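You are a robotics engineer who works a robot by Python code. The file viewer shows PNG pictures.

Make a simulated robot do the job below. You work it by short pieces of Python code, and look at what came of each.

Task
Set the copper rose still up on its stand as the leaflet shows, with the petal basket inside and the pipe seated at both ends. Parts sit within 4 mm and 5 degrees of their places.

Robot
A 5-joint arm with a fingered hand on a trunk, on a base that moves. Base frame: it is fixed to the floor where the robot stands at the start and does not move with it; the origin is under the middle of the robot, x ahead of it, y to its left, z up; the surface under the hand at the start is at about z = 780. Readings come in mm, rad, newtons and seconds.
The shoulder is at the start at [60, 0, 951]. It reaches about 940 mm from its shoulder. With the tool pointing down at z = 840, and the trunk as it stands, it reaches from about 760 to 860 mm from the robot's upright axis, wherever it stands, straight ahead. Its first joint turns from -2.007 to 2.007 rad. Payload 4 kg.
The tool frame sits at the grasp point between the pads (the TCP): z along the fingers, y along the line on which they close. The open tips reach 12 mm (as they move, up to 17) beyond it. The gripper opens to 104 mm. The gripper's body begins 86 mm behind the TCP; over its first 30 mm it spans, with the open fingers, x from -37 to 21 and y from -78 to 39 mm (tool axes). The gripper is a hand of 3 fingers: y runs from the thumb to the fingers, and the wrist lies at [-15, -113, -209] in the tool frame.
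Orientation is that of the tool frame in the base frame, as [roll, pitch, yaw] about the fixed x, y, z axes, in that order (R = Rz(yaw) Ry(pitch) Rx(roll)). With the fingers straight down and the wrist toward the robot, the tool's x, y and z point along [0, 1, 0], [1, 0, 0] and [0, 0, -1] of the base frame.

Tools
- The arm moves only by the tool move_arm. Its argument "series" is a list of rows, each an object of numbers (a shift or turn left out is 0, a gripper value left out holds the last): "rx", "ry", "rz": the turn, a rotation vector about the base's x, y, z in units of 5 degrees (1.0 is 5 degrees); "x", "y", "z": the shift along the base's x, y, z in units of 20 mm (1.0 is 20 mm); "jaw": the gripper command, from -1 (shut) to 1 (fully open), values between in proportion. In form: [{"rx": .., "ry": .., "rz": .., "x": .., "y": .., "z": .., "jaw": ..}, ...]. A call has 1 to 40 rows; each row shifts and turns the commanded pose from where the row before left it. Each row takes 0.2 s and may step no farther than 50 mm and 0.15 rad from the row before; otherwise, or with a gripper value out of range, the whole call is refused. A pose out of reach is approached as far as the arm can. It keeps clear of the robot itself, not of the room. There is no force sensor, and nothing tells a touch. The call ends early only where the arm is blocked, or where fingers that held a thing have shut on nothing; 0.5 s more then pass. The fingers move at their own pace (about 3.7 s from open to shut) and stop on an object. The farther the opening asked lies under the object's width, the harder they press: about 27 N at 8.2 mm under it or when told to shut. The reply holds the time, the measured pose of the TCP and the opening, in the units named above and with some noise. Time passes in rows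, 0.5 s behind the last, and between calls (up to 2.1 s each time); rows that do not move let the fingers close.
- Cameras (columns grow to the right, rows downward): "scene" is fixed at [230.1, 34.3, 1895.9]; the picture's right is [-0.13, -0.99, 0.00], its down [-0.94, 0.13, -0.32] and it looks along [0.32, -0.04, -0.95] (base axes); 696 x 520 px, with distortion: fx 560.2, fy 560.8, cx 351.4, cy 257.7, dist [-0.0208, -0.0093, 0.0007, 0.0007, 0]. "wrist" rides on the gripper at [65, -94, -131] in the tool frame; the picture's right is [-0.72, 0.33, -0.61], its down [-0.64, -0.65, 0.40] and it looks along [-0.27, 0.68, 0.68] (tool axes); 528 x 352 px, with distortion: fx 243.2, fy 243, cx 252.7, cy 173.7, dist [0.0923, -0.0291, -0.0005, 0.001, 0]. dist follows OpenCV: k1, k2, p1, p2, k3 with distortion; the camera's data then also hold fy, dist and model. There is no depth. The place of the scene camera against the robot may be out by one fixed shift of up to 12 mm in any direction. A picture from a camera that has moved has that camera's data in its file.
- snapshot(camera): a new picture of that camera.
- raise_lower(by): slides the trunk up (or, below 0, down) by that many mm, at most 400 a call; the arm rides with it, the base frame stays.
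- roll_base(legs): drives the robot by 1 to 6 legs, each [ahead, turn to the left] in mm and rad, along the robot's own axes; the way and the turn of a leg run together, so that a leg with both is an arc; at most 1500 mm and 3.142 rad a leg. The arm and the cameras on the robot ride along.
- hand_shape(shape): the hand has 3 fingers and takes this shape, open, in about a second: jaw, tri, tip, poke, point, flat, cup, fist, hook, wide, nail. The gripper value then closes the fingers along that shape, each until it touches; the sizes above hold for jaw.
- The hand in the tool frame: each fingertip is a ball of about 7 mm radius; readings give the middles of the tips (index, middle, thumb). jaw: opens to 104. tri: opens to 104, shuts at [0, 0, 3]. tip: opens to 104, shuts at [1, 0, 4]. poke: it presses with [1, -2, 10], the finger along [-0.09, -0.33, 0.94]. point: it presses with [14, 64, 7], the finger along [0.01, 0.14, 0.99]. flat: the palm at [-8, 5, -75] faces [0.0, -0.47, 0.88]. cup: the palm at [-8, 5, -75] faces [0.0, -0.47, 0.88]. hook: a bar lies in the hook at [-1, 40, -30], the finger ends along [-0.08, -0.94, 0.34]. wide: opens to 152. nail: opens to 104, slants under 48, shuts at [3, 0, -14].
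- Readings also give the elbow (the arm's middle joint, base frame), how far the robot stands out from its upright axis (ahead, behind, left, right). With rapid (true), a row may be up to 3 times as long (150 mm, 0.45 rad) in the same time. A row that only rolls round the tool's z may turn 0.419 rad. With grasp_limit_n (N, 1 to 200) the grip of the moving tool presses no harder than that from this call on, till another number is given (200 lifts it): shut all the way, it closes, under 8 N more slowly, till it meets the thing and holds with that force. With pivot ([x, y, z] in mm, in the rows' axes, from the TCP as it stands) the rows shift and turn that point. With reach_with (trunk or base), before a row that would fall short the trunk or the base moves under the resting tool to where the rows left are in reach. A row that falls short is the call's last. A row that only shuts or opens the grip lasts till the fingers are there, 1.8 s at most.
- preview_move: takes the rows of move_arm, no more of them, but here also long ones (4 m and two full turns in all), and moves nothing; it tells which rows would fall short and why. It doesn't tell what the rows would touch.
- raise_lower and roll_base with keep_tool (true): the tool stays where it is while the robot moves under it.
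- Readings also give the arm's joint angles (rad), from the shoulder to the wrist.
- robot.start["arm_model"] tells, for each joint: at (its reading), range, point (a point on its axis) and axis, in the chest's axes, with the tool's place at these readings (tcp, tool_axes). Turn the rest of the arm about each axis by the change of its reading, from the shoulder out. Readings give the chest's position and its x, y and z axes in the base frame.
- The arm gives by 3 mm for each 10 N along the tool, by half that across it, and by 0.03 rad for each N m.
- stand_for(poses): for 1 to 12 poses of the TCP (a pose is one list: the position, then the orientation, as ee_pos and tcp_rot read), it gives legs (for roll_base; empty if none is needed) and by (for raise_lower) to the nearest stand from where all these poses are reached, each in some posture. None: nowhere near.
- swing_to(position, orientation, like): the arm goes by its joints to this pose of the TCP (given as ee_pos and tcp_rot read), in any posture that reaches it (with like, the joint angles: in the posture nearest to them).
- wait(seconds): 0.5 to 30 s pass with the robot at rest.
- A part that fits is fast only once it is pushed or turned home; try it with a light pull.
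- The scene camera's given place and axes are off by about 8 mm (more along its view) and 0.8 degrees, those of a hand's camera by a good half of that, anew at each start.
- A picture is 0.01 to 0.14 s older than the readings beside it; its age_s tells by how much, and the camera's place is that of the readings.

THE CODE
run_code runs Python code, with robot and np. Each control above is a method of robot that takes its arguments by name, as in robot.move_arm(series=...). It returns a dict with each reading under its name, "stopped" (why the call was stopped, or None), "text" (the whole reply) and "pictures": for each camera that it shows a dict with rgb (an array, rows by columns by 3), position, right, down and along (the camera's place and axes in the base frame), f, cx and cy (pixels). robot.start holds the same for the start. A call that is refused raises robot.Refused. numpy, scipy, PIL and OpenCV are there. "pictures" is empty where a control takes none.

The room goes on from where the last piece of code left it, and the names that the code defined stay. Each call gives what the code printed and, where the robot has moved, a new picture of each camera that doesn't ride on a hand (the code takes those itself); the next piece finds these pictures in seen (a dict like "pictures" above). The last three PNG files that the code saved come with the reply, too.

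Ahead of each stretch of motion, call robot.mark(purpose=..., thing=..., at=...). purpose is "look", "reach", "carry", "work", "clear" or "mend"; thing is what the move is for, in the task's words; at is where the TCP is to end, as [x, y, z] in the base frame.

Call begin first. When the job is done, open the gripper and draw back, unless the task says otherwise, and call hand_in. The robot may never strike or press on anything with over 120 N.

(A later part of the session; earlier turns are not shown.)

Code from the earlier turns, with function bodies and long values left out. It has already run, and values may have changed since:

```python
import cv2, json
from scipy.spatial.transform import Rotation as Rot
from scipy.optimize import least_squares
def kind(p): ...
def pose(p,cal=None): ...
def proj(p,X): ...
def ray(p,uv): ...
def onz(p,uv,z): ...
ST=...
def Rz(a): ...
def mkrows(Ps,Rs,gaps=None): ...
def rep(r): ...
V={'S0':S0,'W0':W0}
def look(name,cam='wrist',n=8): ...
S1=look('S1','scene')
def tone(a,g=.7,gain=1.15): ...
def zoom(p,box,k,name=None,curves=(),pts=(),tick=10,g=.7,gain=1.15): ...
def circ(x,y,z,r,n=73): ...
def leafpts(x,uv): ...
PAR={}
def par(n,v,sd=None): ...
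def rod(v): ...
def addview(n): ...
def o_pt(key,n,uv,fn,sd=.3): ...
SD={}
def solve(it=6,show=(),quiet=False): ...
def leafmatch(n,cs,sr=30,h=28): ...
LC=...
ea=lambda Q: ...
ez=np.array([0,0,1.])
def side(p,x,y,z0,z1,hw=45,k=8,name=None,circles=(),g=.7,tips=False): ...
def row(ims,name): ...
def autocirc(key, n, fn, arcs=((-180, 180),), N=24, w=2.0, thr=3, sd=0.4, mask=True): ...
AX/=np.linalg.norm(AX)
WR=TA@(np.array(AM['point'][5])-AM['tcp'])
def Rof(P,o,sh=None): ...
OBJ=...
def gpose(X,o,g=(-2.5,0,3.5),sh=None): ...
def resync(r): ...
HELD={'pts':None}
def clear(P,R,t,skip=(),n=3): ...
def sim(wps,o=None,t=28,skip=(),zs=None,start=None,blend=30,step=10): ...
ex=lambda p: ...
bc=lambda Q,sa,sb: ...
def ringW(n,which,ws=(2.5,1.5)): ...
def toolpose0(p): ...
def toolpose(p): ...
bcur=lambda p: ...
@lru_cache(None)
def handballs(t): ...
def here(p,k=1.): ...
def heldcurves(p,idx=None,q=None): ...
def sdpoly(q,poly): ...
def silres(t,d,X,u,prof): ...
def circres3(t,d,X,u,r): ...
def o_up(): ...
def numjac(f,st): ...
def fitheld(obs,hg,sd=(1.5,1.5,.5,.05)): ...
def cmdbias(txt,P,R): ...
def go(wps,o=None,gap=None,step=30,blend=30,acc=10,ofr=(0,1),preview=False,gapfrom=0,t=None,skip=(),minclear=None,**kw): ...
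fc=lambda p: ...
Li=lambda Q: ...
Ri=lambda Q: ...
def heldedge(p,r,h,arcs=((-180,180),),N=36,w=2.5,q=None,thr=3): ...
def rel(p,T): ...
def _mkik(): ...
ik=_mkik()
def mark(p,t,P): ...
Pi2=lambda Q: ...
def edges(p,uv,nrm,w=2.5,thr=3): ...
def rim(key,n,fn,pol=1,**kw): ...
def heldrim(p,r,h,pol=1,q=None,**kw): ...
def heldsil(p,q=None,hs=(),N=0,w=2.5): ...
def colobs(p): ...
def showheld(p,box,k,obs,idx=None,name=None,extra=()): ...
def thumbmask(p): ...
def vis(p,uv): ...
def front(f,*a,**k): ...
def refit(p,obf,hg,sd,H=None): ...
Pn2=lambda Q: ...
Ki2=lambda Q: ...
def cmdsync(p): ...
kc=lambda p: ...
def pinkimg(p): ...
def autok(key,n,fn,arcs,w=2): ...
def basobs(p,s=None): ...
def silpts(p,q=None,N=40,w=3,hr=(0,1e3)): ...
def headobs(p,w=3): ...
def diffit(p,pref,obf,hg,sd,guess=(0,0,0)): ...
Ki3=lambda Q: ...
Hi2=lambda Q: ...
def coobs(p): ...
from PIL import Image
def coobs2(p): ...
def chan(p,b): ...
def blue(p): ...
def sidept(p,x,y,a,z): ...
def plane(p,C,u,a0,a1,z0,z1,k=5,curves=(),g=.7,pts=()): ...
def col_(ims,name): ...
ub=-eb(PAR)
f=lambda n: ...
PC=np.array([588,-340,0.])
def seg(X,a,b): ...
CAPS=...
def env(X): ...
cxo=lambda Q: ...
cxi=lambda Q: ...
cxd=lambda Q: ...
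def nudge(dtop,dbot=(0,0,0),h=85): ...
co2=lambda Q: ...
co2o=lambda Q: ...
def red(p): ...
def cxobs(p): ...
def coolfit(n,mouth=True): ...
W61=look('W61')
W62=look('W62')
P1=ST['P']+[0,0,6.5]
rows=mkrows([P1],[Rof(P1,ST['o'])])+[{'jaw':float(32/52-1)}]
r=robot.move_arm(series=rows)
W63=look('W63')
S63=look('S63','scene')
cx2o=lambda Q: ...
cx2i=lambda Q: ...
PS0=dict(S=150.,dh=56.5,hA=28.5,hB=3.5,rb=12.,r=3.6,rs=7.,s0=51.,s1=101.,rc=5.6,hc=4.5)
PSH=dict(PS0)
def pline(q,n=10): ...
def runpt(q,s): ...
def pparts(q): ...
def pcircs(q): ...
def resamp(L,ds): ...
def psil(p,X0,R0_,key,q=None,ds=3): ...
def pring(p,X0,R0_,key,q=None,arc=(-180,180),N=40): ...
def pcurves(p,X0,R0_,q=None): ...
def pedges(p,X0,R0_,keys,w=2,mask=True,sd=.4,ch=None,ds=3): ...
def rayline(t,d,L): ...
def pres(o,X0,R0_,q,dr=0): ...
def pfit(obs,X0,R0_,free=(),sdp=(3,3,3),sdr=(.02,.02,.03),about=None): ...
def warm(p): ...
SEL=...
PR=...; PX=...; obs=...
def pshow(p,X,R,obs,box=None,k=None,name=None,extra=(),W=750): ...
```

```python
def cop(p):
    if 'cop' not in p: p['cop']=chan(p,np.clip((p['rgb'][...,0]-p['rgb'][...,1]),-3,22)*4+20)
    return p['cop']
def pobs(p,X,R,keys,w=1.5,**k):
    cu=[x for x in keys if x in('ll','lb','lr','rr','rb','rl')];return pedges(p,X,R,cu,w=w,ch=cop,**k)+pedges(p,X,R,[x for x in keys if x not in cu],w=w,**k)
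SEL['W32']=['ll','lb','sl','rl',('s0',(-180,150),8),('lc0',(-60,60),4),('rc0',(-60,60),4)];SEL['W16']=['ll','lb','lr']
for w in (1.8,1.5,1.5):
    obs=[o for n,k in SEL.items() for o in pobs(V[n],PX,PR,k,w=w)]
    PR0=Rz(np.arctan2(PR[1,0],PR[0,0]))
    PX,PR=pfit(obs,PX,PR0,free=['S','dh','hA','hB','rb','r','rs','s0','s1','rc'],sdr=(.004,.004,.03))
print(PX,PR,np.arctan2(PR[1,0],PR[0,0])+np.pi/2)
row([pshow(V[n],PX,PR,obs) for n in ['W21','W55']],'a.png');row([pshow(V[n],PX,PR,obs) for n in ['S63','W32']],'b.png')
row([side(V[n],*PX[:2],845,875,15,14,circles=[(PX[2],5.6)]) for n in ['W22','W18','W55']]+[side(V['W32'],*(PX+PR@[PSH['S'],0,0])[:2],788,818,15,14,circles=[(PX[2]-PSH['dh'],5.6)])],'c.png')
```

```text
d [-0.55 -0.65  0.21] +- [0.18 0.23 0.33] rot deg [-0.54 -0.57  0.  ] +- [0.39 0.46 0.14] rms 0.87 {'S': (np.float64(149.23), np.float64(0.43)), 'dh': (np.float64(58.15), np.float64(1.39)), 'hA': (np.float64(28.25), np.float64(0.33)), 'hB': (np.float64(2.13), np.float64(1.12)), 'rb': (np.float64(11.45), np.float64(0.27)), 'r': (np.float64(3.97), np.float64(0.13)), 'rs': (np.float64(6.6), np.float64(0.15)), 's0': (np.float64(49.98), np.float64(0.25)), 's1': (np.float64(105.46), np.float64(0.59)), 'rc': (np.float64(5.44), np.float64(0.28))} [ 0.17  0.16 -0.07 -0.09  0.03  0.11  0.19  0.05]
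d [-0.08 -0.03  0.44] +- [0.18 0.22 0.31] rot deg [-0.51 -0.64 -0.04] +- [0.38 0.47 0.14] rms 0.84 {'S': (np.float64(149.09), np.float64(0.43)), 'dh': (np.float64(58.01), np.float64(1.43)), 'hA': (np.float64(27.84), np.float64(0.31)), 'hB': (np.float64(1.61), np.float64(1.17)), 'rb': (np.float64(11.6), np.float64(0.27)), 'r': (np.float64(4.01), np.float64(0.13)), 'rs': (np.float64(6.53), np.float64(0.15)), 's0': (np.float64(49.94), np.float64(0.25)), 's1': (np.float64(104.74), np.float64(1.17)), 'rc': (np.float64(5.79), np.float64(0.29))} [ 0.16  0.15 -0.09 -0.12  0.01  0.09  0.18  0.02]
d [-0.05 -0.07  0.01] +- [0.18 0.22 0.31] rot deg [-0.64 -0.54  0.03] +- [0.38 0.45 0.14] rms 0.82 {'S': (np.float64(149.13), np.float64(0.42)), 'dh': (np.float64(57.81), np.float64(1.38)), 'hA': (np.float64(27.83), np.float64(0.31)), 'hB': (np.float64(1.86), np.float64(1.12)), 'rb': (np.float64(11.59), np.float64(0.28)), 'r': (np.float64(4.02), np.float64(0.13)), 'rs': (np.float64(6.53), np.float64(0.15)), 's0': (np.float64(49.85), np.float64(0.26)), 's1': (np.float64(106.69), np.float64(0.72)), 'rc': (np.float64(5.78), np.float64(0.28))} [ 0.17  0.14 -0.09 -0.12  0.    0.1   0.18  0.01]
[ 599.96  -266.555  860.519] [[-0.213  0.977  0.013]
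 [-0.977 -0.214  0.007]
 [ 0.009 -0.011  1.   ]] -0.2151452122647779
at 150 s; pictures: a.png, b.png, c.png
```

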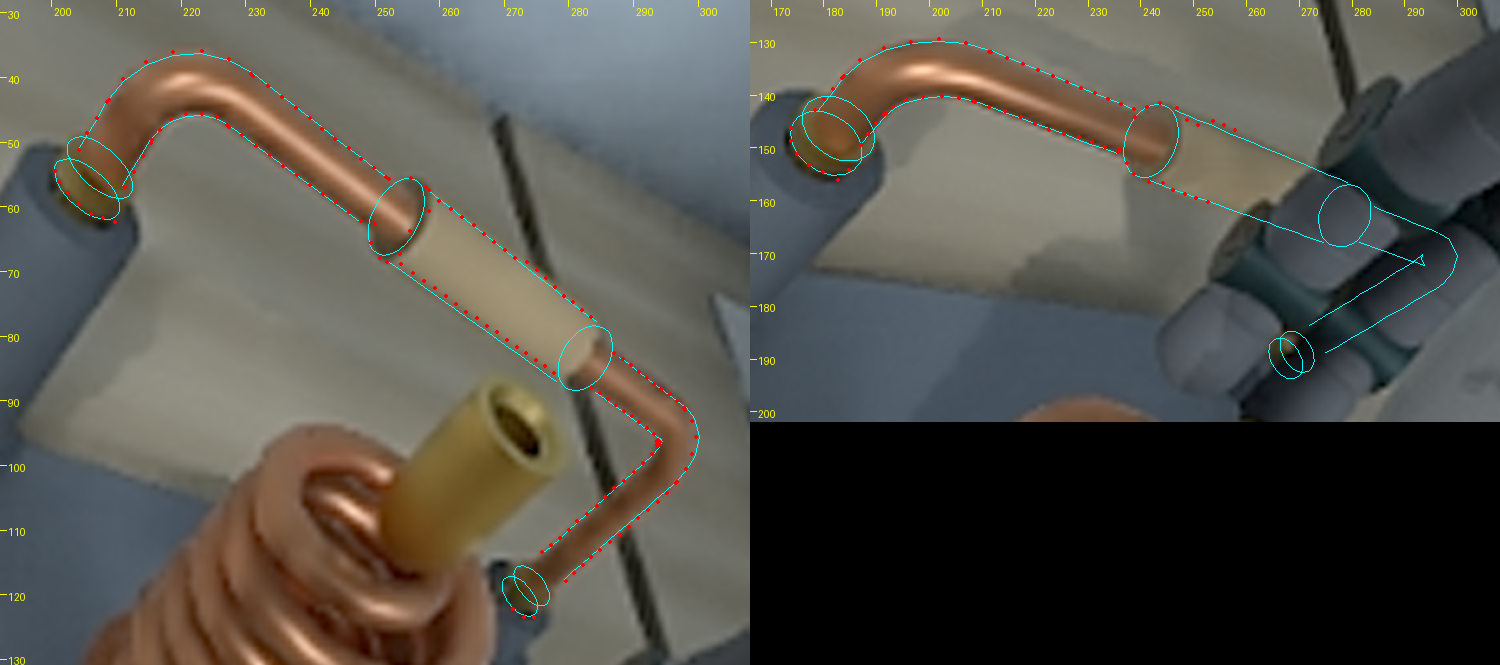

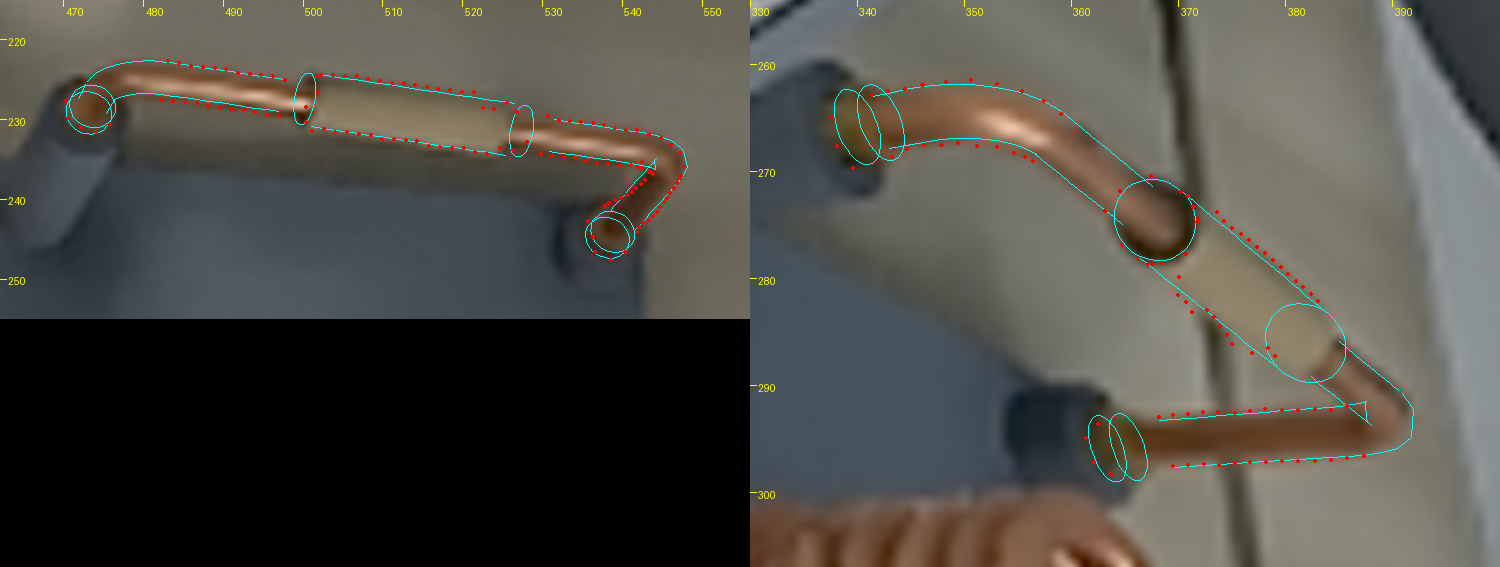

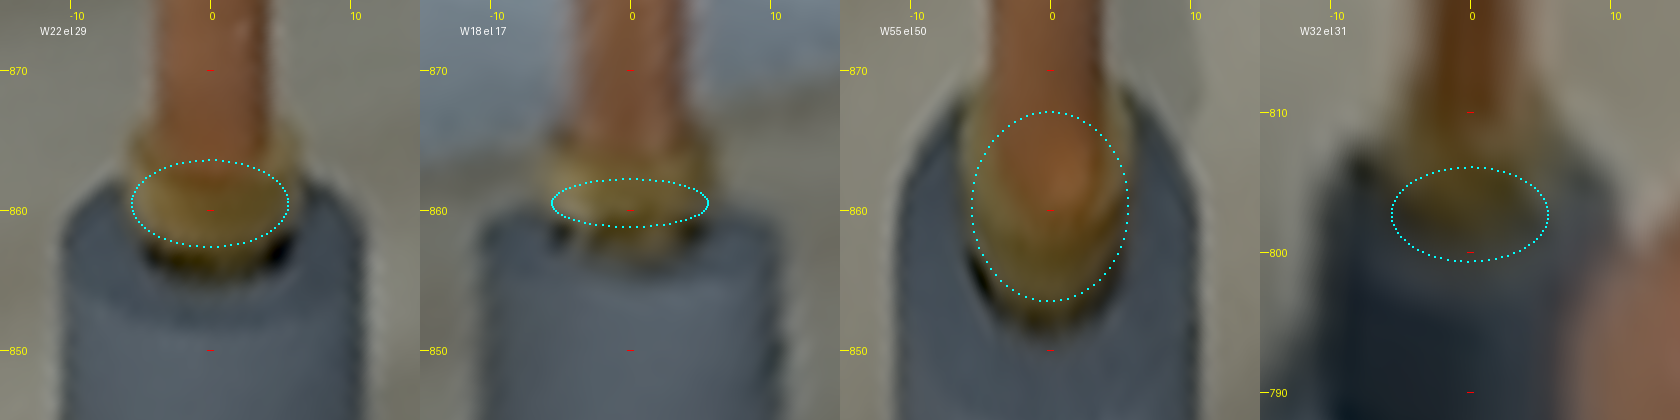

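```python
SEL['S63']=['lr','sl','rr','rb','rl',('lc0',(-90,90),5),('rc0',(-90,90),5)];PSH['s1']=101.
for w in (1.5,1.5):
    obs=[o for n,k in SEL.items() for o in pobs(V[n],PX,PR,k,w=w)]
    PX,PR=pfit(obs,PX,Rz(np.arctan2(PR[1,0],PR[0,0])),free=['S','dh','hA','hB','rb','r','rs','s0','rc'],sdr=(.0007,.0007,.03))
print(PX,PR);PXh,PRh=PX.copy(),PR.copy()
lf=PAR['leaf'];t,d=ray(S1,np.array([[316.,202.]]));Bm=leafpts(lf,[[1,0],[0,1]])-lf[:3];nn=np.cross(*Bm);Xp=t+d[0]*((lf[:3]-t)@nn/(d[0]@nn));ab=Bm@(Xp-lf[:3]);print(ab)
sc=[]
for n,p in V.items():
    if n[0]!='W': continue
    uv=proj(p,leafpts(lf,ab+np.array([[-50,-42],[50,-42],[50,42],[-50,42]])))
    try:
        if vis(p,uv).all(): sc.append((cv2.contourArea(uv.astype(np.float32)),n))
    except Exception: pass
sc.sort(reverse=True);print(sc[:5])
def lrect(p,k=7):
    A,Bb=np.meshgrid(np.arange(-55,55,1/k),np.arange(45,-45,-1/k));m=proj(p,leafpts(lf,np.c_[A.ravel(),Bb.ravel()]+ab)).reshape(*A.shape,2).astype(np.float32)
    return Image.fromarray(tone(cv2.remap(p['rgb'].astype(np.float32),m[...,0],m[...,1],cv2.INTER_CUBIC),.8))
row([lrect(V[n]) for _,n in sc[:2]],'a.png')
```

```text
d [ 0.03  0.3  -0.07] +- [0.12 0.14 0.31] rot deg [-0.02 -0.02 -0.12] +- [0.05 0.05 0.11] rms 0.83 {'S': (np.float64(149.62), np.float64(0.33)), 'dh': (np.float64(56.63), np.float64(0.64)), 'hA': (np.float64(27.85), np.float64(0.3)), 'hB': (np.float64(3.17), np.float64(0.42)), 'rb': (np.float64(11.46), np.float64(0.28)), 'r': (np.float64(4.02), np.float64(0.13)), 'rs': (np.float64(6.59), np.float64(0.15)), 's0': (np.float64(49.72), np.float64(0.26)), 'rc': (np.float64(5.88), np.float64(0.27))} [ 0.18  0.15 -0.09 -0.12  0.    0.09  0.17  0.  ]
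d [-0.    0.   -0.09] +- [0.12 0.14 0.29] rot deg [-0.02 -0.02  0.01] +- [0.05 0.04 0.11] rms 0.83 {'S': (np.float64(149.64), np.float64(0.34)), 'dh': (np.float64(57.22), np.float64(0.65)), 'hA': (np.float64(27.95), np.float64(0.29)), 'hB': (np.float64(3.24), np.float64(0.41)), 'rb': (np.float64(11.49), np.float64(0.27)), 'r': (np.float64(4.02), np.float64(0.13)), 'rs': (np.float64(6.6), np.float64(0.15)), 's0': (np.float64(49.73), np.float64(0.26)), 'rc': (np.float64(5.79), np.float64(0.25))} [ 0.17  0.14 -0.1  -0.12 -0.01  0.09  0.18  0.  ]
[ 600.245 -266.646  860.359] [[-0.215  0.977  0.   ]
 [-0.977 -0.215  0.   ]
 [ 0.    -0.     1.   ]]
[163.411  46.311]
[(4782.880522866559, 'W11'), (4703.093002135749, 'W10'), (4679.187554742675, 'W12'), (4038.030549421732, 'W13'), (4006.8115087276674, 'W24')]
at 150 s; pictures: a.png
```

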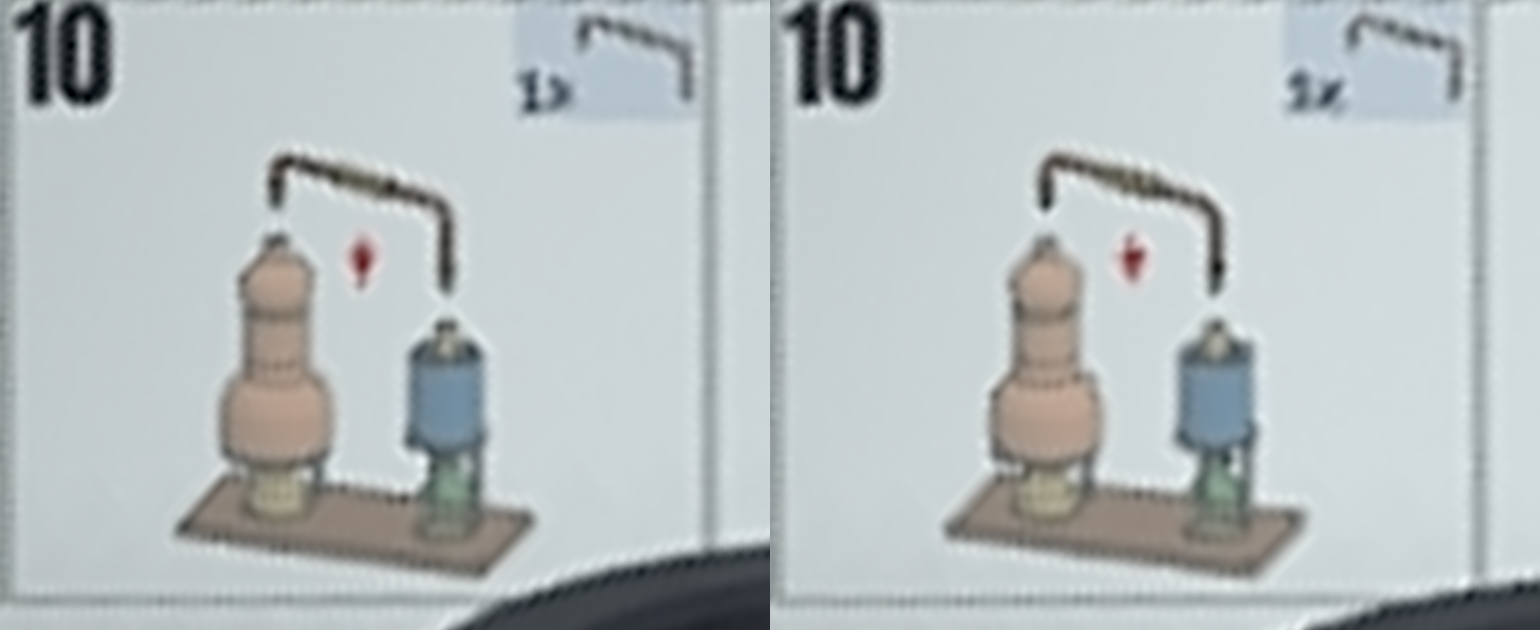

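```python
def bshow(n):
    p=V[n];x,y,h=p['rd']['robot x, y, heading'] if 'rd' in p else (0,0,0)
    return zoom(p,(60,330,600,520),1.45,curves=[proj(p,circ(x,y,z,r)) for z,r in [(300,300),(780,200)]],tick=50,g=.45)
col_([row([bshow(n) for n in ns],None) if False else (lambda ims:(lambda im:[im.paste(i,(k*ims[0].width,0)) for k,i in enumerate(ims)] and im)(Image.new('RGB',(ims[0].width*2,ims[0].height))))([bshow(n) for n in ns]) for ns in (['S0','S2'],['S16','S21'],['S33','S55'])],'a.png')
PG=lambda X,R,s=75:X+R@runpt(PSH,s)
def oP(X,yaw,sh,g,th=np.arctan2(AX[1],AX[2])):
    f=lambda ro:(lambda R:np.arctan2(R[1,0],R[0,0]))(gpose(X,[th,ro[0]],g,sh)[1])-np.pi/2-yaw
    return np.array([th,least_squares(f,[0.]).x[0]])
gP=np.array([-2,-1,3.6]);yawP=np.arctan2(PR[1,0],PR[0,0])+np.pi/2
XT=np.r_[PAR['hd2'][:2],1032]
x,y,h=ST['last']['robot x, y, heading']
for L_,a in [(145,-.3),(135,-.4),(125,-.5),(125,-.7),(130,-1.)]:
    c=2*L_/abs(a)*np.sin(abs(a)/2);b=np.array([x,y])+c*np.array([np.cos(h+a/2),np.sin(h+a/2)]);sh=b+60*np.array([np.cos(h+a),np.sin(h+a)])
    out=[]
    for X in (PG(PX,PR),PG(XT,PR),PG(XT,PR)+[0,0,40]):
        o=oP(X,yawP,sh,gP);P,R=gpose(X,o,gP,sh);out.append((o.round(2),ik(P,R,sh).round(2),round(np.linalg.norm(P+R@WR-np.r_[sh,ST['zs']]))))
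    print(L_,a,b.round(),'to edge',round((PAR['tab'][:2]-b)@ea(PAR)[:2]),'hand',(b+Rz(a)[:2,:2]@(ST['P'][:2]-[x,y])).round(),out)
o=oP(PG(PX,PR),yawP,sh,gP);P,R=gpose(PG(PX,PR),o,gP,sh);e=Rot.from_matrix(R).as_euler('xyz')
print(robot.stand_for(poses=[[*map(float,P),*map(float,e)],[*map(float,P+XT-PX),*map(float,e)]])['text'])
```

```text
145 -0.3 [149. 186.] to edge 225 hand [ 474. -251.] [(array([ 0.65, -0.68]), array([1.21, 0.81, 1.12]), 667), (array([ 0.65, -0.4 ]), array([0.07, 2.21, 0.86]), 378), (array([ 0.65, -0.4 ]), array([-0.  ,  2.16,  0.98]), 394)]
135 -0.4 [137. 182.] to edge 236 hand [ 416. -284.] [(array([ 0.65, -0.66]), array([1.23, 0.78, 1.13]), 670), (array([ 0.65, -0.36]), array([0.09, 2.19, 0.87]), 385), (array([ 0.65, -0.36]), array([0.02, 2.13, 0.99]), 400)]
125 -0.5 [125. 180.] to edge 247 hand [ 356. -312.] [(array([ 0.65, -0.63]), array([1.25, 0.74, 1.16]), 674), (array([ 0.65, -0.32]), array([0.11, 2.16, 0.87]), 393), (array([ 0.65, -0.32]), array([0.05, 2.11, 0.99]), 409)]
125 -0.7 [119. 169.] to edge 251 hand [ 248. -359.] [(array([ 0.65, -0.6 ]), array([1.23, 0.78, 1.13]), 670), (array([ 0.65, -0.25]), array([0.12, 2.15, 0.88]), 397), (array([ 0.65, -0.25]), array([0.06, 2.09, 0.99]), 412)]
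130 -1.0 [111. 153.] to edge 256 hand [  78. -390.] [(array([ 0.65, -0.54]), array([1.21, 0.81, 1.12]), 667), (array([ 0.65, -0.16]), array([0.14, 2.11, 0.88]), 406), (array([ 0.65, -0.16]), array([0.08, 2.06, 1.  ]), 421)]
legs: [[0.0, -0.983], [270.4, 0.0], [0.0, 0.983]]
by: 0.0
at 150 s; pictures: scene, a.png
```

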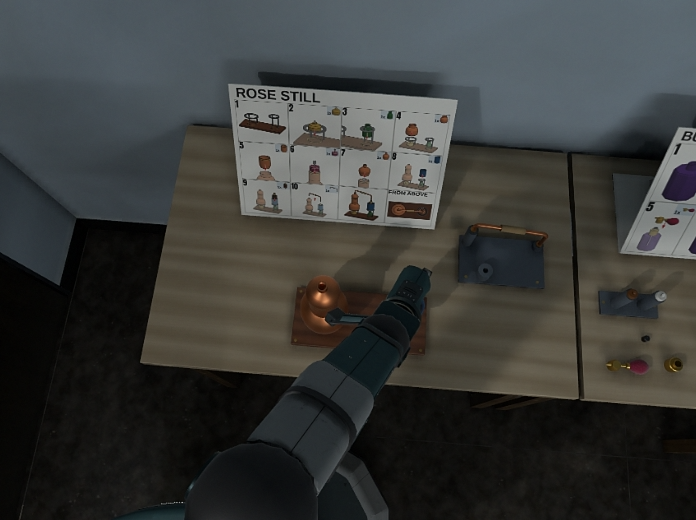

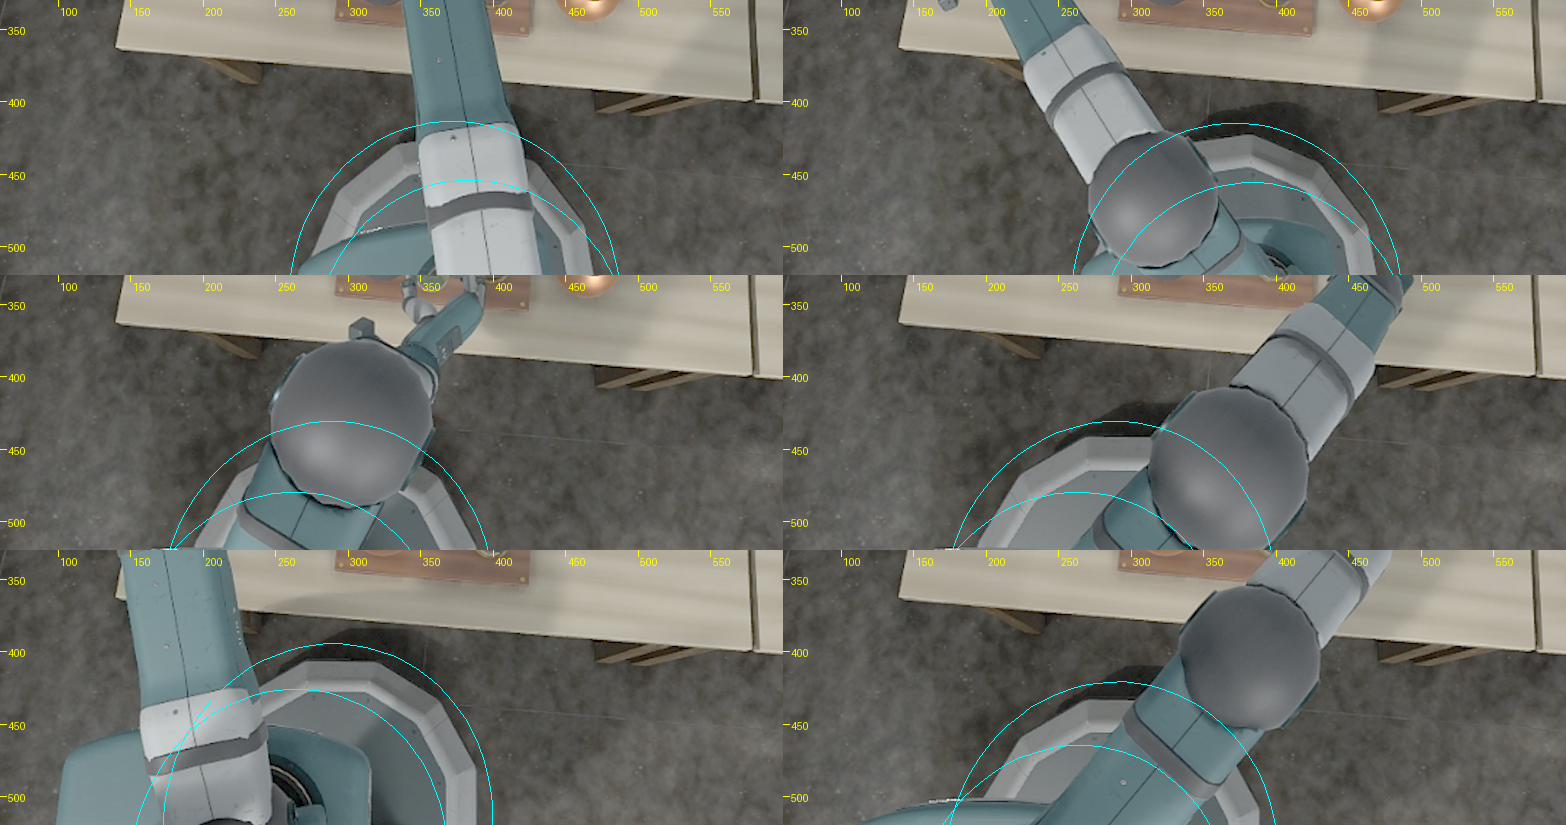

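```python
for n,pts in [('S33',[(104,470),(118,461),(155,455),(250,452),(305,462),(315,475),(100,515)]),('S0',[(307,490),(357,483),(430,485),(445,505)])]:
    p=V[n];rd=p.get('rd',robot.start);cp=np.array(rd['chest position']);h_=rd['robot x, y, heading'][2]
    for dz in (-100,-200): print(n,cp,dz,((np.atleast_2d(onz(p,np.array(pts,float),cp[2]+dz))-cp)@Rz(h_))[:,:2].round().tolist())
for L_,a in [(148,-.25),(152,-.2),(142,-.3)]:
    c=2*L_/abs(a)*np.sin(abs(a)/2);b=np.array([x,y])+c*np.array([np.cos(h+a/2),np.sin(h+a/2)]);sh=b+60*np.array([np.cos(h+a),np.sin(h+a)])
    o=oP(PG(PX,PR),yawP,sh,gP);P,R=gpose(PG(PX,PR),o,gP,sh)
    print(L_,a,[round((PAR['tab'][:2]-b-Rz(h+a)[:2,:2]@q)@ea(PAR)[:2]) for q in ([0,0],[150,0],[135,240])],'hand',(b+Rz(a)[:2,:2]@(ST['P'][:2]-[x,y])).round(),round(np.linalg.norm(P+R@WR-np.r_[sh,ST['zs']])))
L_,a=148,-.25
for zz in (1000,1010):
  for f in np.linspace(0.01,1,8):
    c=2*L_/abs(a)*np.sin(abs(a*f)/2);b=np.array([x,y])+c*np.array([np.cos(h+a*f/2),np.sin(h+a*f/2)]);P=np.r_[b+Rz(a*f)[:2,:2]@(ST['P'][:2]-[x,y]),zz];print(P.round(),clear(P,Rz(a*f)@ST['R'],24,(),2))
```

```text
S33 [  82.5  217.9 1150.2] -100 [[125.0, 197.0], [138.0, 178.0], [147.0, 125.0], [154.0, -13.0], [141.0, -94.0], [124.0, -109.0], [65.0, 194.0]]
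S33 [  82.5  217.9 1150.2] -200 [[121.0, 238.0], [135.0, 217.0], [145.0, 157.0], [153.0, 3.0], [139.0, -87.0], [119.0, -104.0], [54.0, 234.0]]
S0 [ -0.1   0.6 950.8] -100 [[159.0, 120.0], [158.0, 31.0], [137.0, -97.0], [102.0, -117.0]]
S0 [ -0.1   0.6 950.8] -200 [[153.0, 127.0], [152.0, 30.0], [129.0, -110.0], [90.0, -132.0]]
148 -0.25 [222, 74, 47] hand [ 499. -231.] 668
152 -0.2 [217, 69, 53] hand [ 525. -211.] 669
142 -0.3 [228, 82, 43] hand [ 471. -250.] 670
[ 450.  -95. 1000.] [(15.7, 'coilsock', 'thumb'), (37.8, 'cooler', 'thumb')]
[ 459. -114. 1000.] [(12.9, 'coilsock', 'thumb'), (38.9, 'coil', 'thumb')]
[ 468. -133. 1000.] [(16.8, 'coilsock', 'thumb'), (37.4, 'cooler', 'thumb')]
[ 475. -152. 1000.] [(31.6, 'coilsock', 'thumb'), (39.1, 'cooler', 'thumb')]
[ 482. -171. 1000.] [(47.9, 'coilsock', 'thumb'), (48.2, 'cooler', 'thumb')]
[ 489. -191. 1000.] [(62.2, 'cooler', 'thumb'), (64.4, 'coilsock', 'thumb')]
[ 494. -211. 1000.] [(78.4, 'cooler', 'thumb'), (82.1, 'coilsock', 'thumb')]
[ 499. -231. 1000.] [(94.5, 'cooler', 'thumb'), (99.7, 'coil', 'thumb')]
[ 450.  -95. 1010.] [(24.9, 'coilsock', 'thumb'), (47.7, 'cooler', 'thumb')]
[ 459. -114. 1010.] [(22.9, 'coilsock', 'thumb'), (48.9, 'coil', 'thumb')]
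[ 468. -133. 1010.] [(25.7, 'coilsock', 'thumb'), (47.4, 'cooler', 'thumb')]
[ 475. -152. 1010.] [(37.8, 'coilsock', 'thumb'), (48.8, 'cooler', 'thumb')]
[ 482. -171. 1010.] [(53.9, 'coilsock', 'thumb'), (56.5, 'cooler', 'thumb')]
[ 489. -191. 1010.] [(69.1, 'cooler', 'thumb'), (70.1, 'coilsock', 'thumb')]
[ 494. -211. 1010.] [(84.4, 'cooler', 'thumb'), (86.8, 'coilsock', 'thumb')]
[ 499. -231. 1010.] [(100.6, 'cooler', 'thumb'), (104.6, 'coilsock', 'thumb')]
at 150 s; pictures: none, as the robot has not moved
```

```python
mark('clear','copper coil',ST['P']+[0,0,48])
r=go([ST['P']+[0,0,48]],step=25,acc=9,minclear=2)
W64=look('W64');addview('W64')
mark('reach','pipe',[497,-230,1014])
r=robot.roll_base(legs=[[145,-.25]]);print(r['stopped'],r['robot x, y, heading']);rep(r);resync(r);print(ST['sh'],ST['zs'])
W65=look('W65');addview('W65');S65=look('S65','scene');addview('S65')
print(leafmatch('W64',LC,8),leafmatch('W65',LC,14));solve(it=5,quiet=True);coolfit('W64',False);cmdsync(W65)
row([zoom(W64,(110,180,270,300),5,curves=[proj(W64,circ(*f(PAR))) for f in (co2o,cx2o,cx2i)]),zoom(W65,(0,0,528,352),1.7,tick=50,curves=pcurves(W65,PX,PR))],'a.png')
```

```text
rows 5 clearance (5.0, 'coilsock', 'thumb', 0) q [ 0.246  2.224 -0.16 ] [ 0.355  2.241 -0.034] | every row is in reach | bias [-0.9  0.8 -0.3]
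t 151.3 stop None ee [448.0, -93.7, 1012.9] err [-1.8  0.1 -1.2] rerr [ 0.003 -0.    -0.001] gap 32.4 
 tips [[6.1, 22.9, 4.7], [-10.5, 24.2, 4.1], [-0.3, -23.4, 2.7]] q [0.569, 0.251, 0.0, 2.22, 0.0, -0.033, -0.084] chest [8.2, 230.5, 1149.9]
None [145.1, 190.9, -0.395]
t 152.9 stop None ee [492.7, -232.4, 1012.0] err [  42.9 -138.6   -2.1] rerr [ 0.005  0.001 -0.257] gap 32.4 
 tips [[6.1, 22.9, 4.7], [-10.5, 24.2, 4.1], [-0.3, -23.4, 2.7]] q [0.569, 0.25, 0.0, 2.222, 0.0, -0.031, -0.086] chest [146.5, 190.7, 1150.3]
t 152.9 stop None ee [492.7, -232.4, 1012.0] err [  42.9 -138.6   -2.1] rerr [ 0.005  0.001 -0.257] gap 32.4 
 tips [[6.1, 22.9, 4.7], [-10.5, 24.2, 4.1], [-0.3, -23.4, 2.7]] q [0.569, 0.25, 0.0, 2.222, 0.0, -0.031, -0.086] chest [146.5, 190.7, 1150.3]
sh [201.838 167.51 ] hd -0.39682956273445213 [145.1, 190.9, -0.395]
o [-0.056 -0.082] yaw misfit [ 0.     0.    -0.001]
[201.838 167.51 ] 1150.3999999999999
12 3
cmd bias [ 0.165 -0.064 -0.509] o [-0.056 -0.083] misfit [ 0.     0.    -0.004]
at 153 s; pictures: scene, a.png
```

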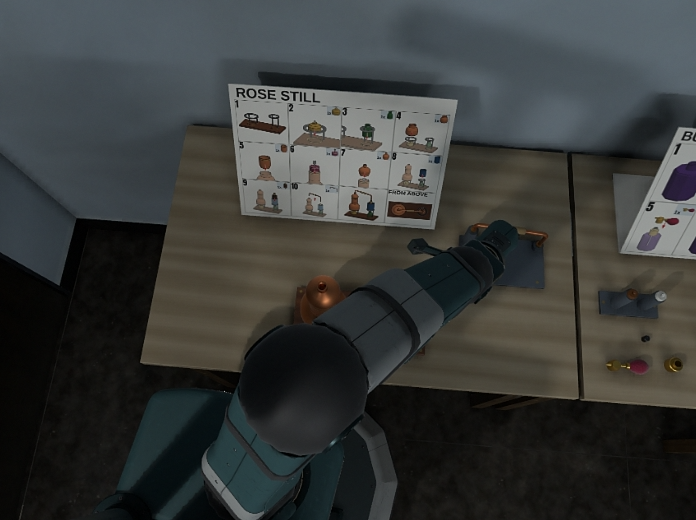

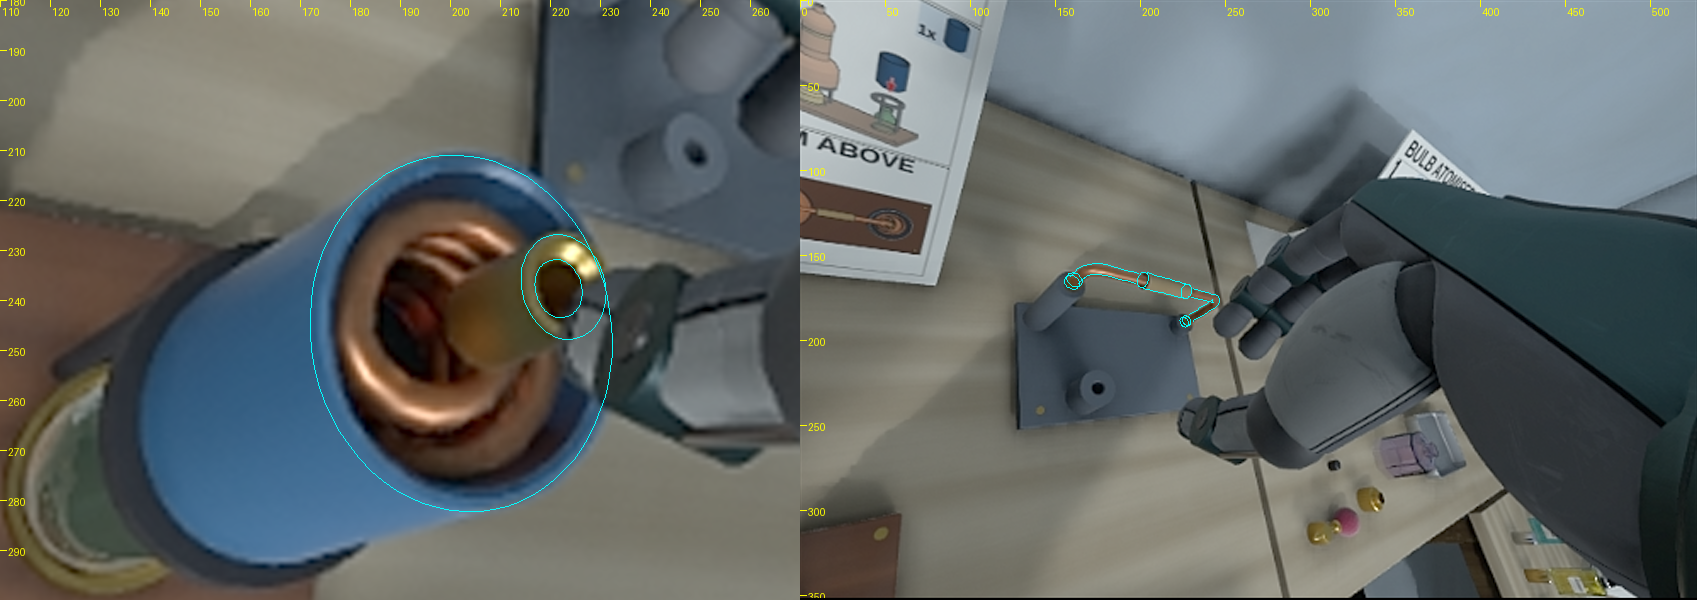

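```python
for w in (1.6,1.2):
    front(rim,'cx2i','W64',cx2i,arcs=[(-200,10)],w=w);front(autocirc,'co2o','W64',co2o,[(-150,-100),(100,150)],w=w,N=48);solve(it=4,quiet=True)
print(PAR['cx2'],SD['cx2'],PAR['co2'],np.linalg.norm(PAR['hd2'][:2]-PAR['cx2'][:2]))
ALL=['ll','lb','lr','sl','rr','rb','rl',('lc0',(-70,70)),('rc0',(-70,70))]
o65=front(pobs,W65,PX,PR,ALL,w=1.8);pfit(o65,PX,PR,sdp=(1,1,.3),sdr=(.001,.001,.01))
SEL['W65']=ALL
obs=[o for n,k in SEL.items() for o in pobs(V[n],PX,PR,k,w=1.5)]
PX,PR=pfit(obs,PX,Rz(np.arctan2(PR[1,0],PR[0,0])),free=['S','dh','hA','hB','rb','r','rs','s0','rc'],sdr=(.0007,.0007,.03));PXh,PRh=PX.copy(),PR.copy();print(PX)
pshow(W65,PX,PR,obs,name='a.png',W=1000)
L_=PX+pline(PSH,4)@PR.T;PRt=PX+PR@[PSH['S'],0,-PSH['dh']]
CAPS['pipe']=[(a,b,4.) for a,b in zip(L_[:-1],L_[1:])]+[(PG(PX,PR,50),PG(PX,PR,101),6.6)]
CAPS['posts']=[(np.r_[PX[:2],780],PX-[0,0,9],10.5),(np.r_[PRt[:2],780],PRt-[0,0,9],10.5)]
yawP=np.arctan2(PR[1,0],PR[0,0])+np.pi/2;gP=np.array([-2.5,-1,3.5]);Xg=PG(PX,PR,80)
oPp=oP(Xg,yawP+np.radians(7.5),ST['sh'],gP);Pp,Rp=gpose(Xg,oPp,gP);print(Xg,oPp,Pp,Rp.T@(PG(PX,PR,0)-PG(PX,PR,1)))
wp=[Pp+[0,0,75],Pp]
Ps,Rs=go(wp,o=oPp,gap=40,ofr=(0,.8),blend=40,step=26,acc=6,preview=True,t=27)
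for p,r_ in zip(Ps,Rs): print(p.round(0),clear(p,r_,27,(),3))
```

```text
[442.356 -95.957 975.62 ] [0.268 0.62  0.666] [442.722 -95.454 950.145] 149.3328715697833
d [-0.28 -0.97  0.01] +- [0.26 0.22 0.28] rot deg [-0.   -0.02  0.17] +- [0.06 0.06 0.08] rms 1.04 {} [-0.]
d [-0.2  -0.34  0.08] +- [0.12 0.13 0.29] rot deg [-0.02 -0.02  0.01] +- [0.05 0.05 0.1 ] rms 0.86 {'S': (np.float64(149.59), np.float64(0.31)), 'dh': (np.float64(56.6), np.float64(0.57)), 'hA': (np.float64(28.0), np.float64(0.28)), 'hB': (np.float64(3.23), np.float64(0.4)), 'rb': (np.float64(11.59), np.float64(0.28)), 'r': (np.float64(4.03), np.float64(0.12)), 'rs': (np.float64(6.65), np.float64(0.14)), 's0': (np.float64(49.75), np.float64(0.25)), 'rc': (np.float64(5.71), np.float64(0.23))} [ 0.16  0.14 -0.11 -0.13 -0.01  0.08  0.16 -0.04  0.07]
[ 599.958 -266.378  860.442]
[ 582.75  -344.5    875.221] [ 0.646 -0.815] [ 585.859 -342.259  877.415] [ 0.991  0.005 -0.211]
rows 17 clearance (7.4, 'pipe', 'idx', 13) q [ 0.252  0.737 -0.022] [1.25  2.214 1.207] | every row is in reach | bias [ 0.6 -0.5 -0.3]
[ 492. -233. 1012.] [(100.0, 'cooler', 'thumb'), (104.3, 'coilsock', 'thumb'), (105.3, 'coil', 'thumb')]
[ 496. -237. 1010.] [(103.1, 'cooler', 'thumb'), (108.1, 'coilsock', 'thumb'), (108.4, 'coil', 'thumb')]
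[ 501. -244. 1007.] [(108.5, 'cooler', 'thumb'), (113.8, 'coil', 'thumb'), (114.7, 'coilsock', 'thumb')]
[ 509. -253. 1002.] [(116.8, 'cooler', 'thumb'), (117.7, 'pipe', 'idx'), (122.2, 'coil', 'thumb')]
[ 519. -264.  995.] [(104.8, 'pipe', 'idx'), (128.8, 'cooler', 'thumb'), (131.4, 'posts', 'idx')]
[ 530. -277.  988.] [(91.3, 'pipe', 'idx'), (119.5, 'posts', 'idx'), (144.1, 'cooler', 'thumb')]
[ 541. -291.  981.] [(78.8, 'pipe', 'idx'), (109.2, 'posts', 'idx'), (150.1, 'coilholder', 'idx')]
[ 553. -304.  974.] [(66.6, 'pipe', 'idx'), (101.0, 'posts', 'idx'), (144.1, 'coilholder', 'idx')]
[ 564. -317.  966.] [(56.3, 'pipe', 'idx'), (95.3, 'posts', 'idx'), (140.1, 'coilholder', 'idx')]
[ 574. -329.  956.] [(46.5, 'pipe', 'idx'), (89.6, 'posts', 'idx'), (135.1, 'coilholder', 'idx')]
[ 582. -337.  942.] [(34.2, 'pipe', 'idx'), (81.5, 'posts', 'idx'), (126.7, 'coilholder', 'idx')]
[ 585. -342.  924.] [(20.2, 'pipe', 'idx'), (71.3, 'posts', 'idx'), (114.7, 'coilholder', 'idx')]
[ 586. -342.  907.] [(9.9, 'pipe', 'idx'), (63.1, 'posts', 'idx'), (100.2, 'table', 'idx')]
[ 586. -342.  894.] [(7.4, 'pipe', 'idx'), (58.1, 'posts', 'idx'), (87.3, 'table', 'idx')]
[ 586. -342.  885.] [(10.0, 'pipe', 'idx'), (55.7, 'posts', 'idx'), (78.1, 'table', 'idx')]
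[ 586. -342.  879.] [(13.1, 'pipe', 'idx'), (54.8, 'posts', 'idx'), (72.4, 'table', 'idx')]
[ 586. -342.  877.] [(12.7, 'pipe', 'thumb'), (54.6, 'posts', 'idx'), (70.3, 'table', 'idx')]
at 153 s; pictures: scene, a.png
```

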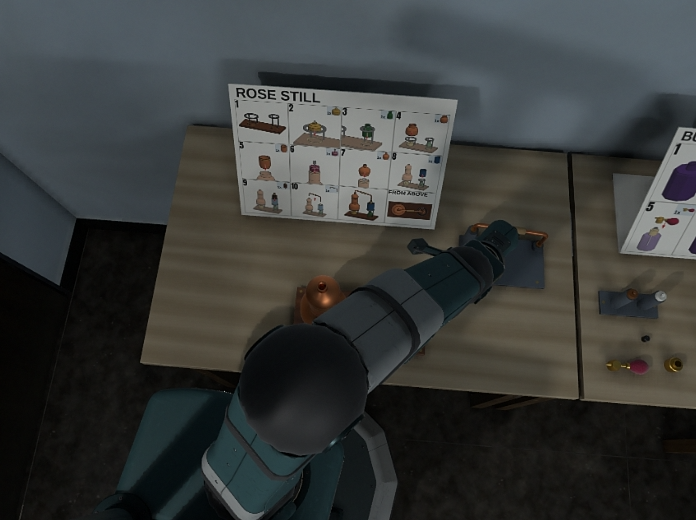

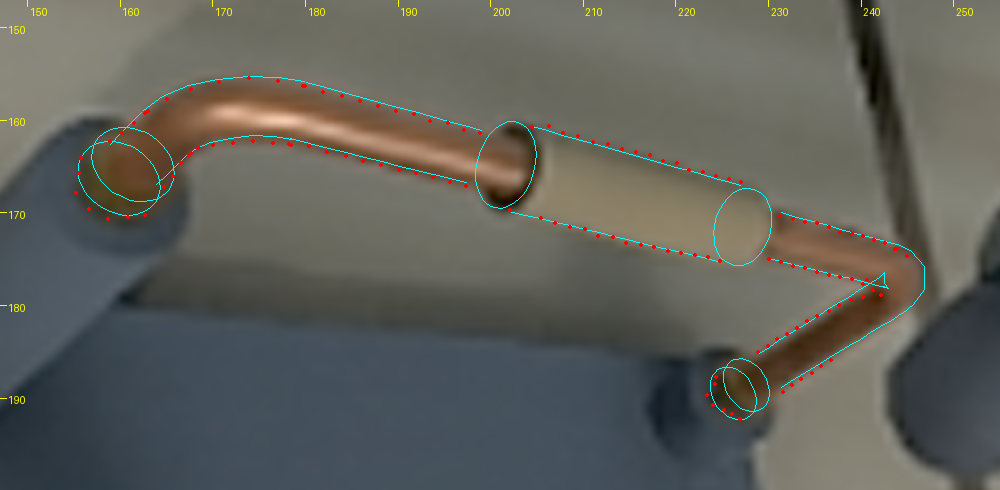

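```python
mark('reach','pipe',Pp)
r=go(wp,o=oPp,gap=40,ofr=(0,.8),blend=40,step=26,acc=6,t=27,minclear=5)
W66=look('W66');addview('W66');S66=look('S66','scene');addview('S66');print(leafmatch('W66',LC,10));solve(it=3,quiet=True);here(W66,0)
row([zoom(W66,(0,0,528,352),1.6,tick=50),pshow(W66,PX,PR,[],W=800)],'a.png')
```

```text
rows 17 clearance (7.4, 'pipe', 'idx', 13) q [ 0.252  0.737 -0.022] [1.25  2.214 1.207] | every row is in reach | bias [ 0.6 -0.5 -0.3]
t 156.6 stop None ee [586.2, -343.6, 877.2] err [ 0.3 -1.3 -0.2] rerr [-0.001  0.001 -0.002] gap 39.2 
 tips [[6.1, 26.8, 4.9], [-11.2, 28.4, 4.2], [-0.6, -28.2, 2.6]] q [0.503, 1.258, 0.0, 0.721, 0.0, 1.161, -0.812] chest [146.0, 190.9, 1150.3]
0
pos bias [-0.28 -1.45  0.58] rot [-0.001  0.001 -0.003]
at 157 s; pictures: scene, a.png
```

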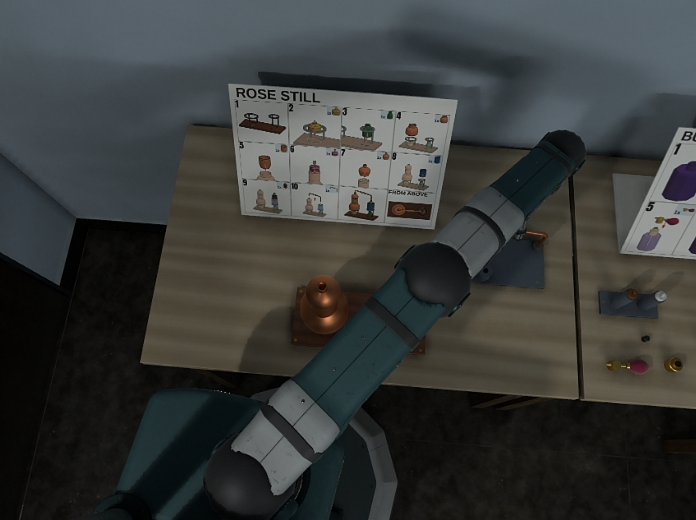

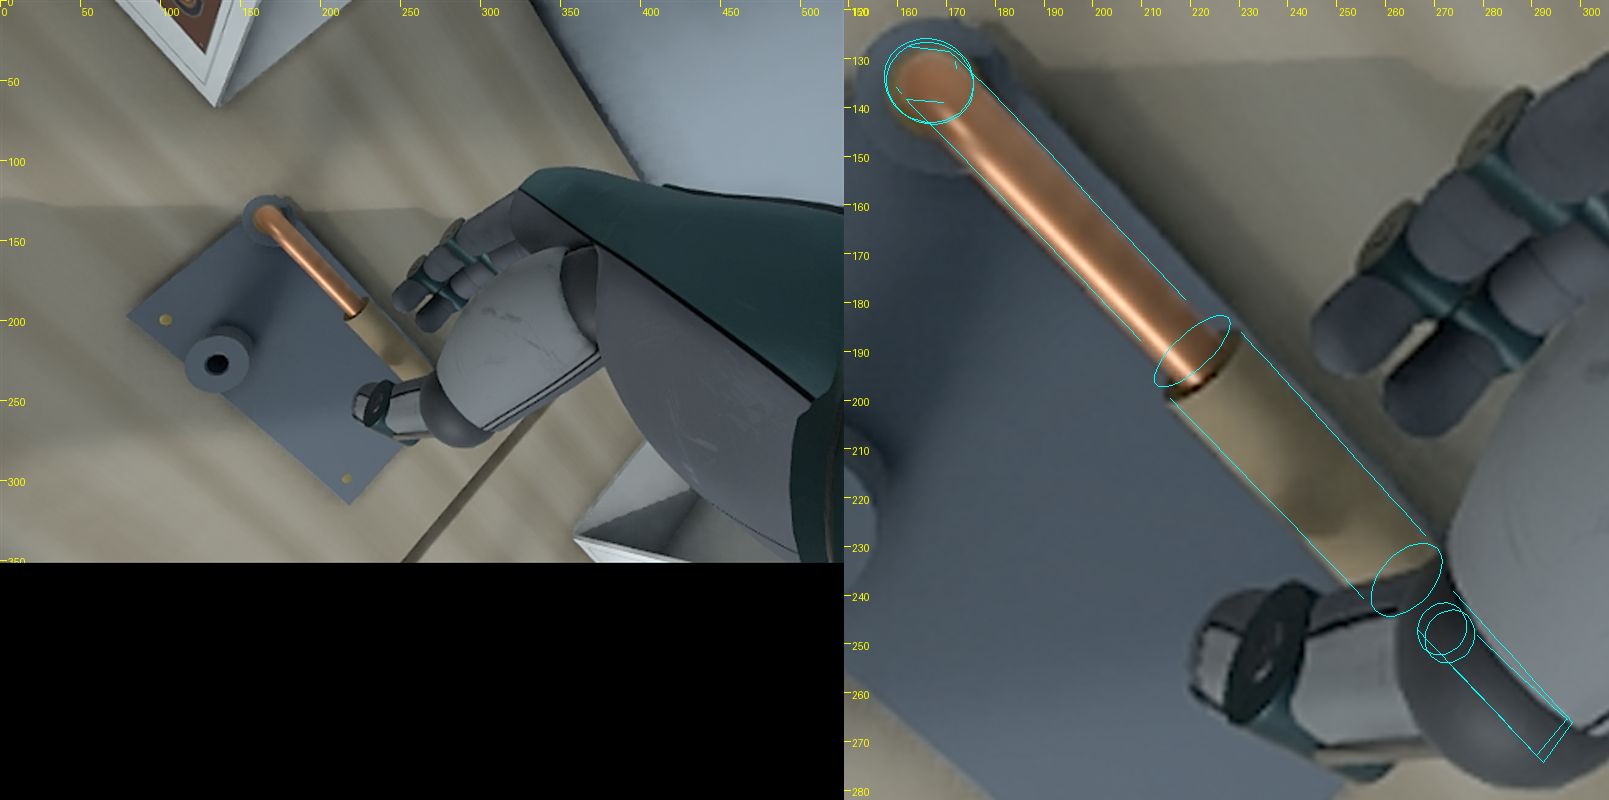

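```python
def blob(p,uv,r,f=lambda a:a[...,0]-a[...,2]):
    I=f(p['rgb']);Y,X=np.mgrid[:I.shape[0],:I.shape[1]];uv=np.array(uv,float)
    for _ in range(4):
        d=np.hypot(X-uv[0],Y-uv[1]);bg=np.median(I[(d>r)&(d<r+1.5)]);m=d<=r;w=np.clip(I[m]-bg-.15*(I[m].max()-bg),0,None);uv=np.array([X[m]@w,Y[m]@w])/w.sum()
    return uv
for k,s in (('sc1',(465.3,276)),('sc2',(536.8,281.7))):
    X=np.ravel(onz(S63,np.array([s]),786));par(k,X)
    for n in (['S63','W22','W21','W55','W57','W65','W66','W64'] if k=='sc1' else ['S63','W66','W32']):
        p=V[n];uv0=proj(p,X[None])[0];r_=4.2*p['f']/np.linalg.norm(pose(p)[0]-X)+1.5;uv=blob(p,uv0,r_);print(k,n,(uv-uv0).round(2));o_pt(k,n,uv,(lambda k:lambda Q:Q[k])(k),.2)
par('chz',[814],[3])
for n in ['S63','W65','W66','W64']:
    p=V[n];X=np.r_[PAR['cx'][:2],814];uv0=proj(p,X[None])[0];uv=blob(p,uv0,7.5*p['f']/np.linalg.norm(pose(p)[0]-X)+.5,lambda a:-a.mean(2));print('hole',n,(uv-uv0).round(2))
    if n in('S63','W66'): o_pt('ch',n,uv,lambda Q:np.r_[Q['cx'][:2],Q['chz']],.3)
solve(it=5,quiet=True);here(W66,0);print(PAR['sc1'],PAR['sc2'],PAR['cx'],PAR['aW66'],PAR['aW65'])
TOPK=['lr','sl',('s0',(-70,70)),('lc1',(100,260))]
Xq,Rq=PX,PR
for w in (3.5,2,1.5):
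    o66=front(pobs,W66,Xq,Rq,['lr','sl',('s0',(-70,70))],w=w);Xq,Rq=pfit(o66,PX,PR,sdp=(2,2,.3),sdr=(.001,.001,.01),about=runpt(PSH,80))
P,R=toolpose(W66);print('sleeve pt in tool',R.T@(PG(Xq,Rq,80)-P))
row([zoom(W66,(145,115,195,165),14),pshow(W66,Xq,Rq,o66,box=(145,115,280,250),W=800)],'a.png')
```

```text
sc1 S63 [0.13 0.02]
sc1 W22 [ 1.11 -0.15]
sc1 W21 [ 1.05 -0.33]
sc1 W55 [0.85 0.81]
sc1 W57 [0.83 2.37]
sc1 W65 [0.74 0.92]
sc1 W66 [-1.86  3.1 ]
sc1 W64 [0.45 0.02]
sc2 S63 [0.1  0.02]
sc2 W66 [-0.23  3.73]
sc2 W32 [-0.23 -5.43]
hole S63 [ 0.06 -0.17]
hole W65 [0.85 0.15]
hole W66 [0.04 2.75]
hole W64 [0.53 0.05]
pos bias [ 0.51 -0.55  0.  ] rot [-0.     0.    -0.003]
[ 523.691 -250.08   788.668] [ 491.798 -397.114  787.279] [ 523.884 -285.944  904.452] [ 0.608  0.697 -0.485  0.001 -0.001  0.   ] [ 0.525 -0.037  0.322 -0.    -0.001  0.   ]
d [0.76 1.03 0.09] +- [0.17 0.11 0.32] rot deg [ 0.  -0.   0.8] +- [0.06 0.06 0.15] rms 1.21 {} [0.72]
d [0.8  1.09 0.09] +- [0.16 0.11 0.32] rot deg [ 0.   -0.    0.88] +- [0.06 0.06 0.15] rms 1.23 {} [0.69]
d [0.85 1.16 0.08] +- [0.16 0.1  0.31] rot deg [ 0.   -0.    0.98] +- [0.06 0.06 0.14] rms 1.07 {} [0.61]
sleeve pt in tool [-2.994 -0.655  3.148]
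at 157 s; pictures: a.png
```

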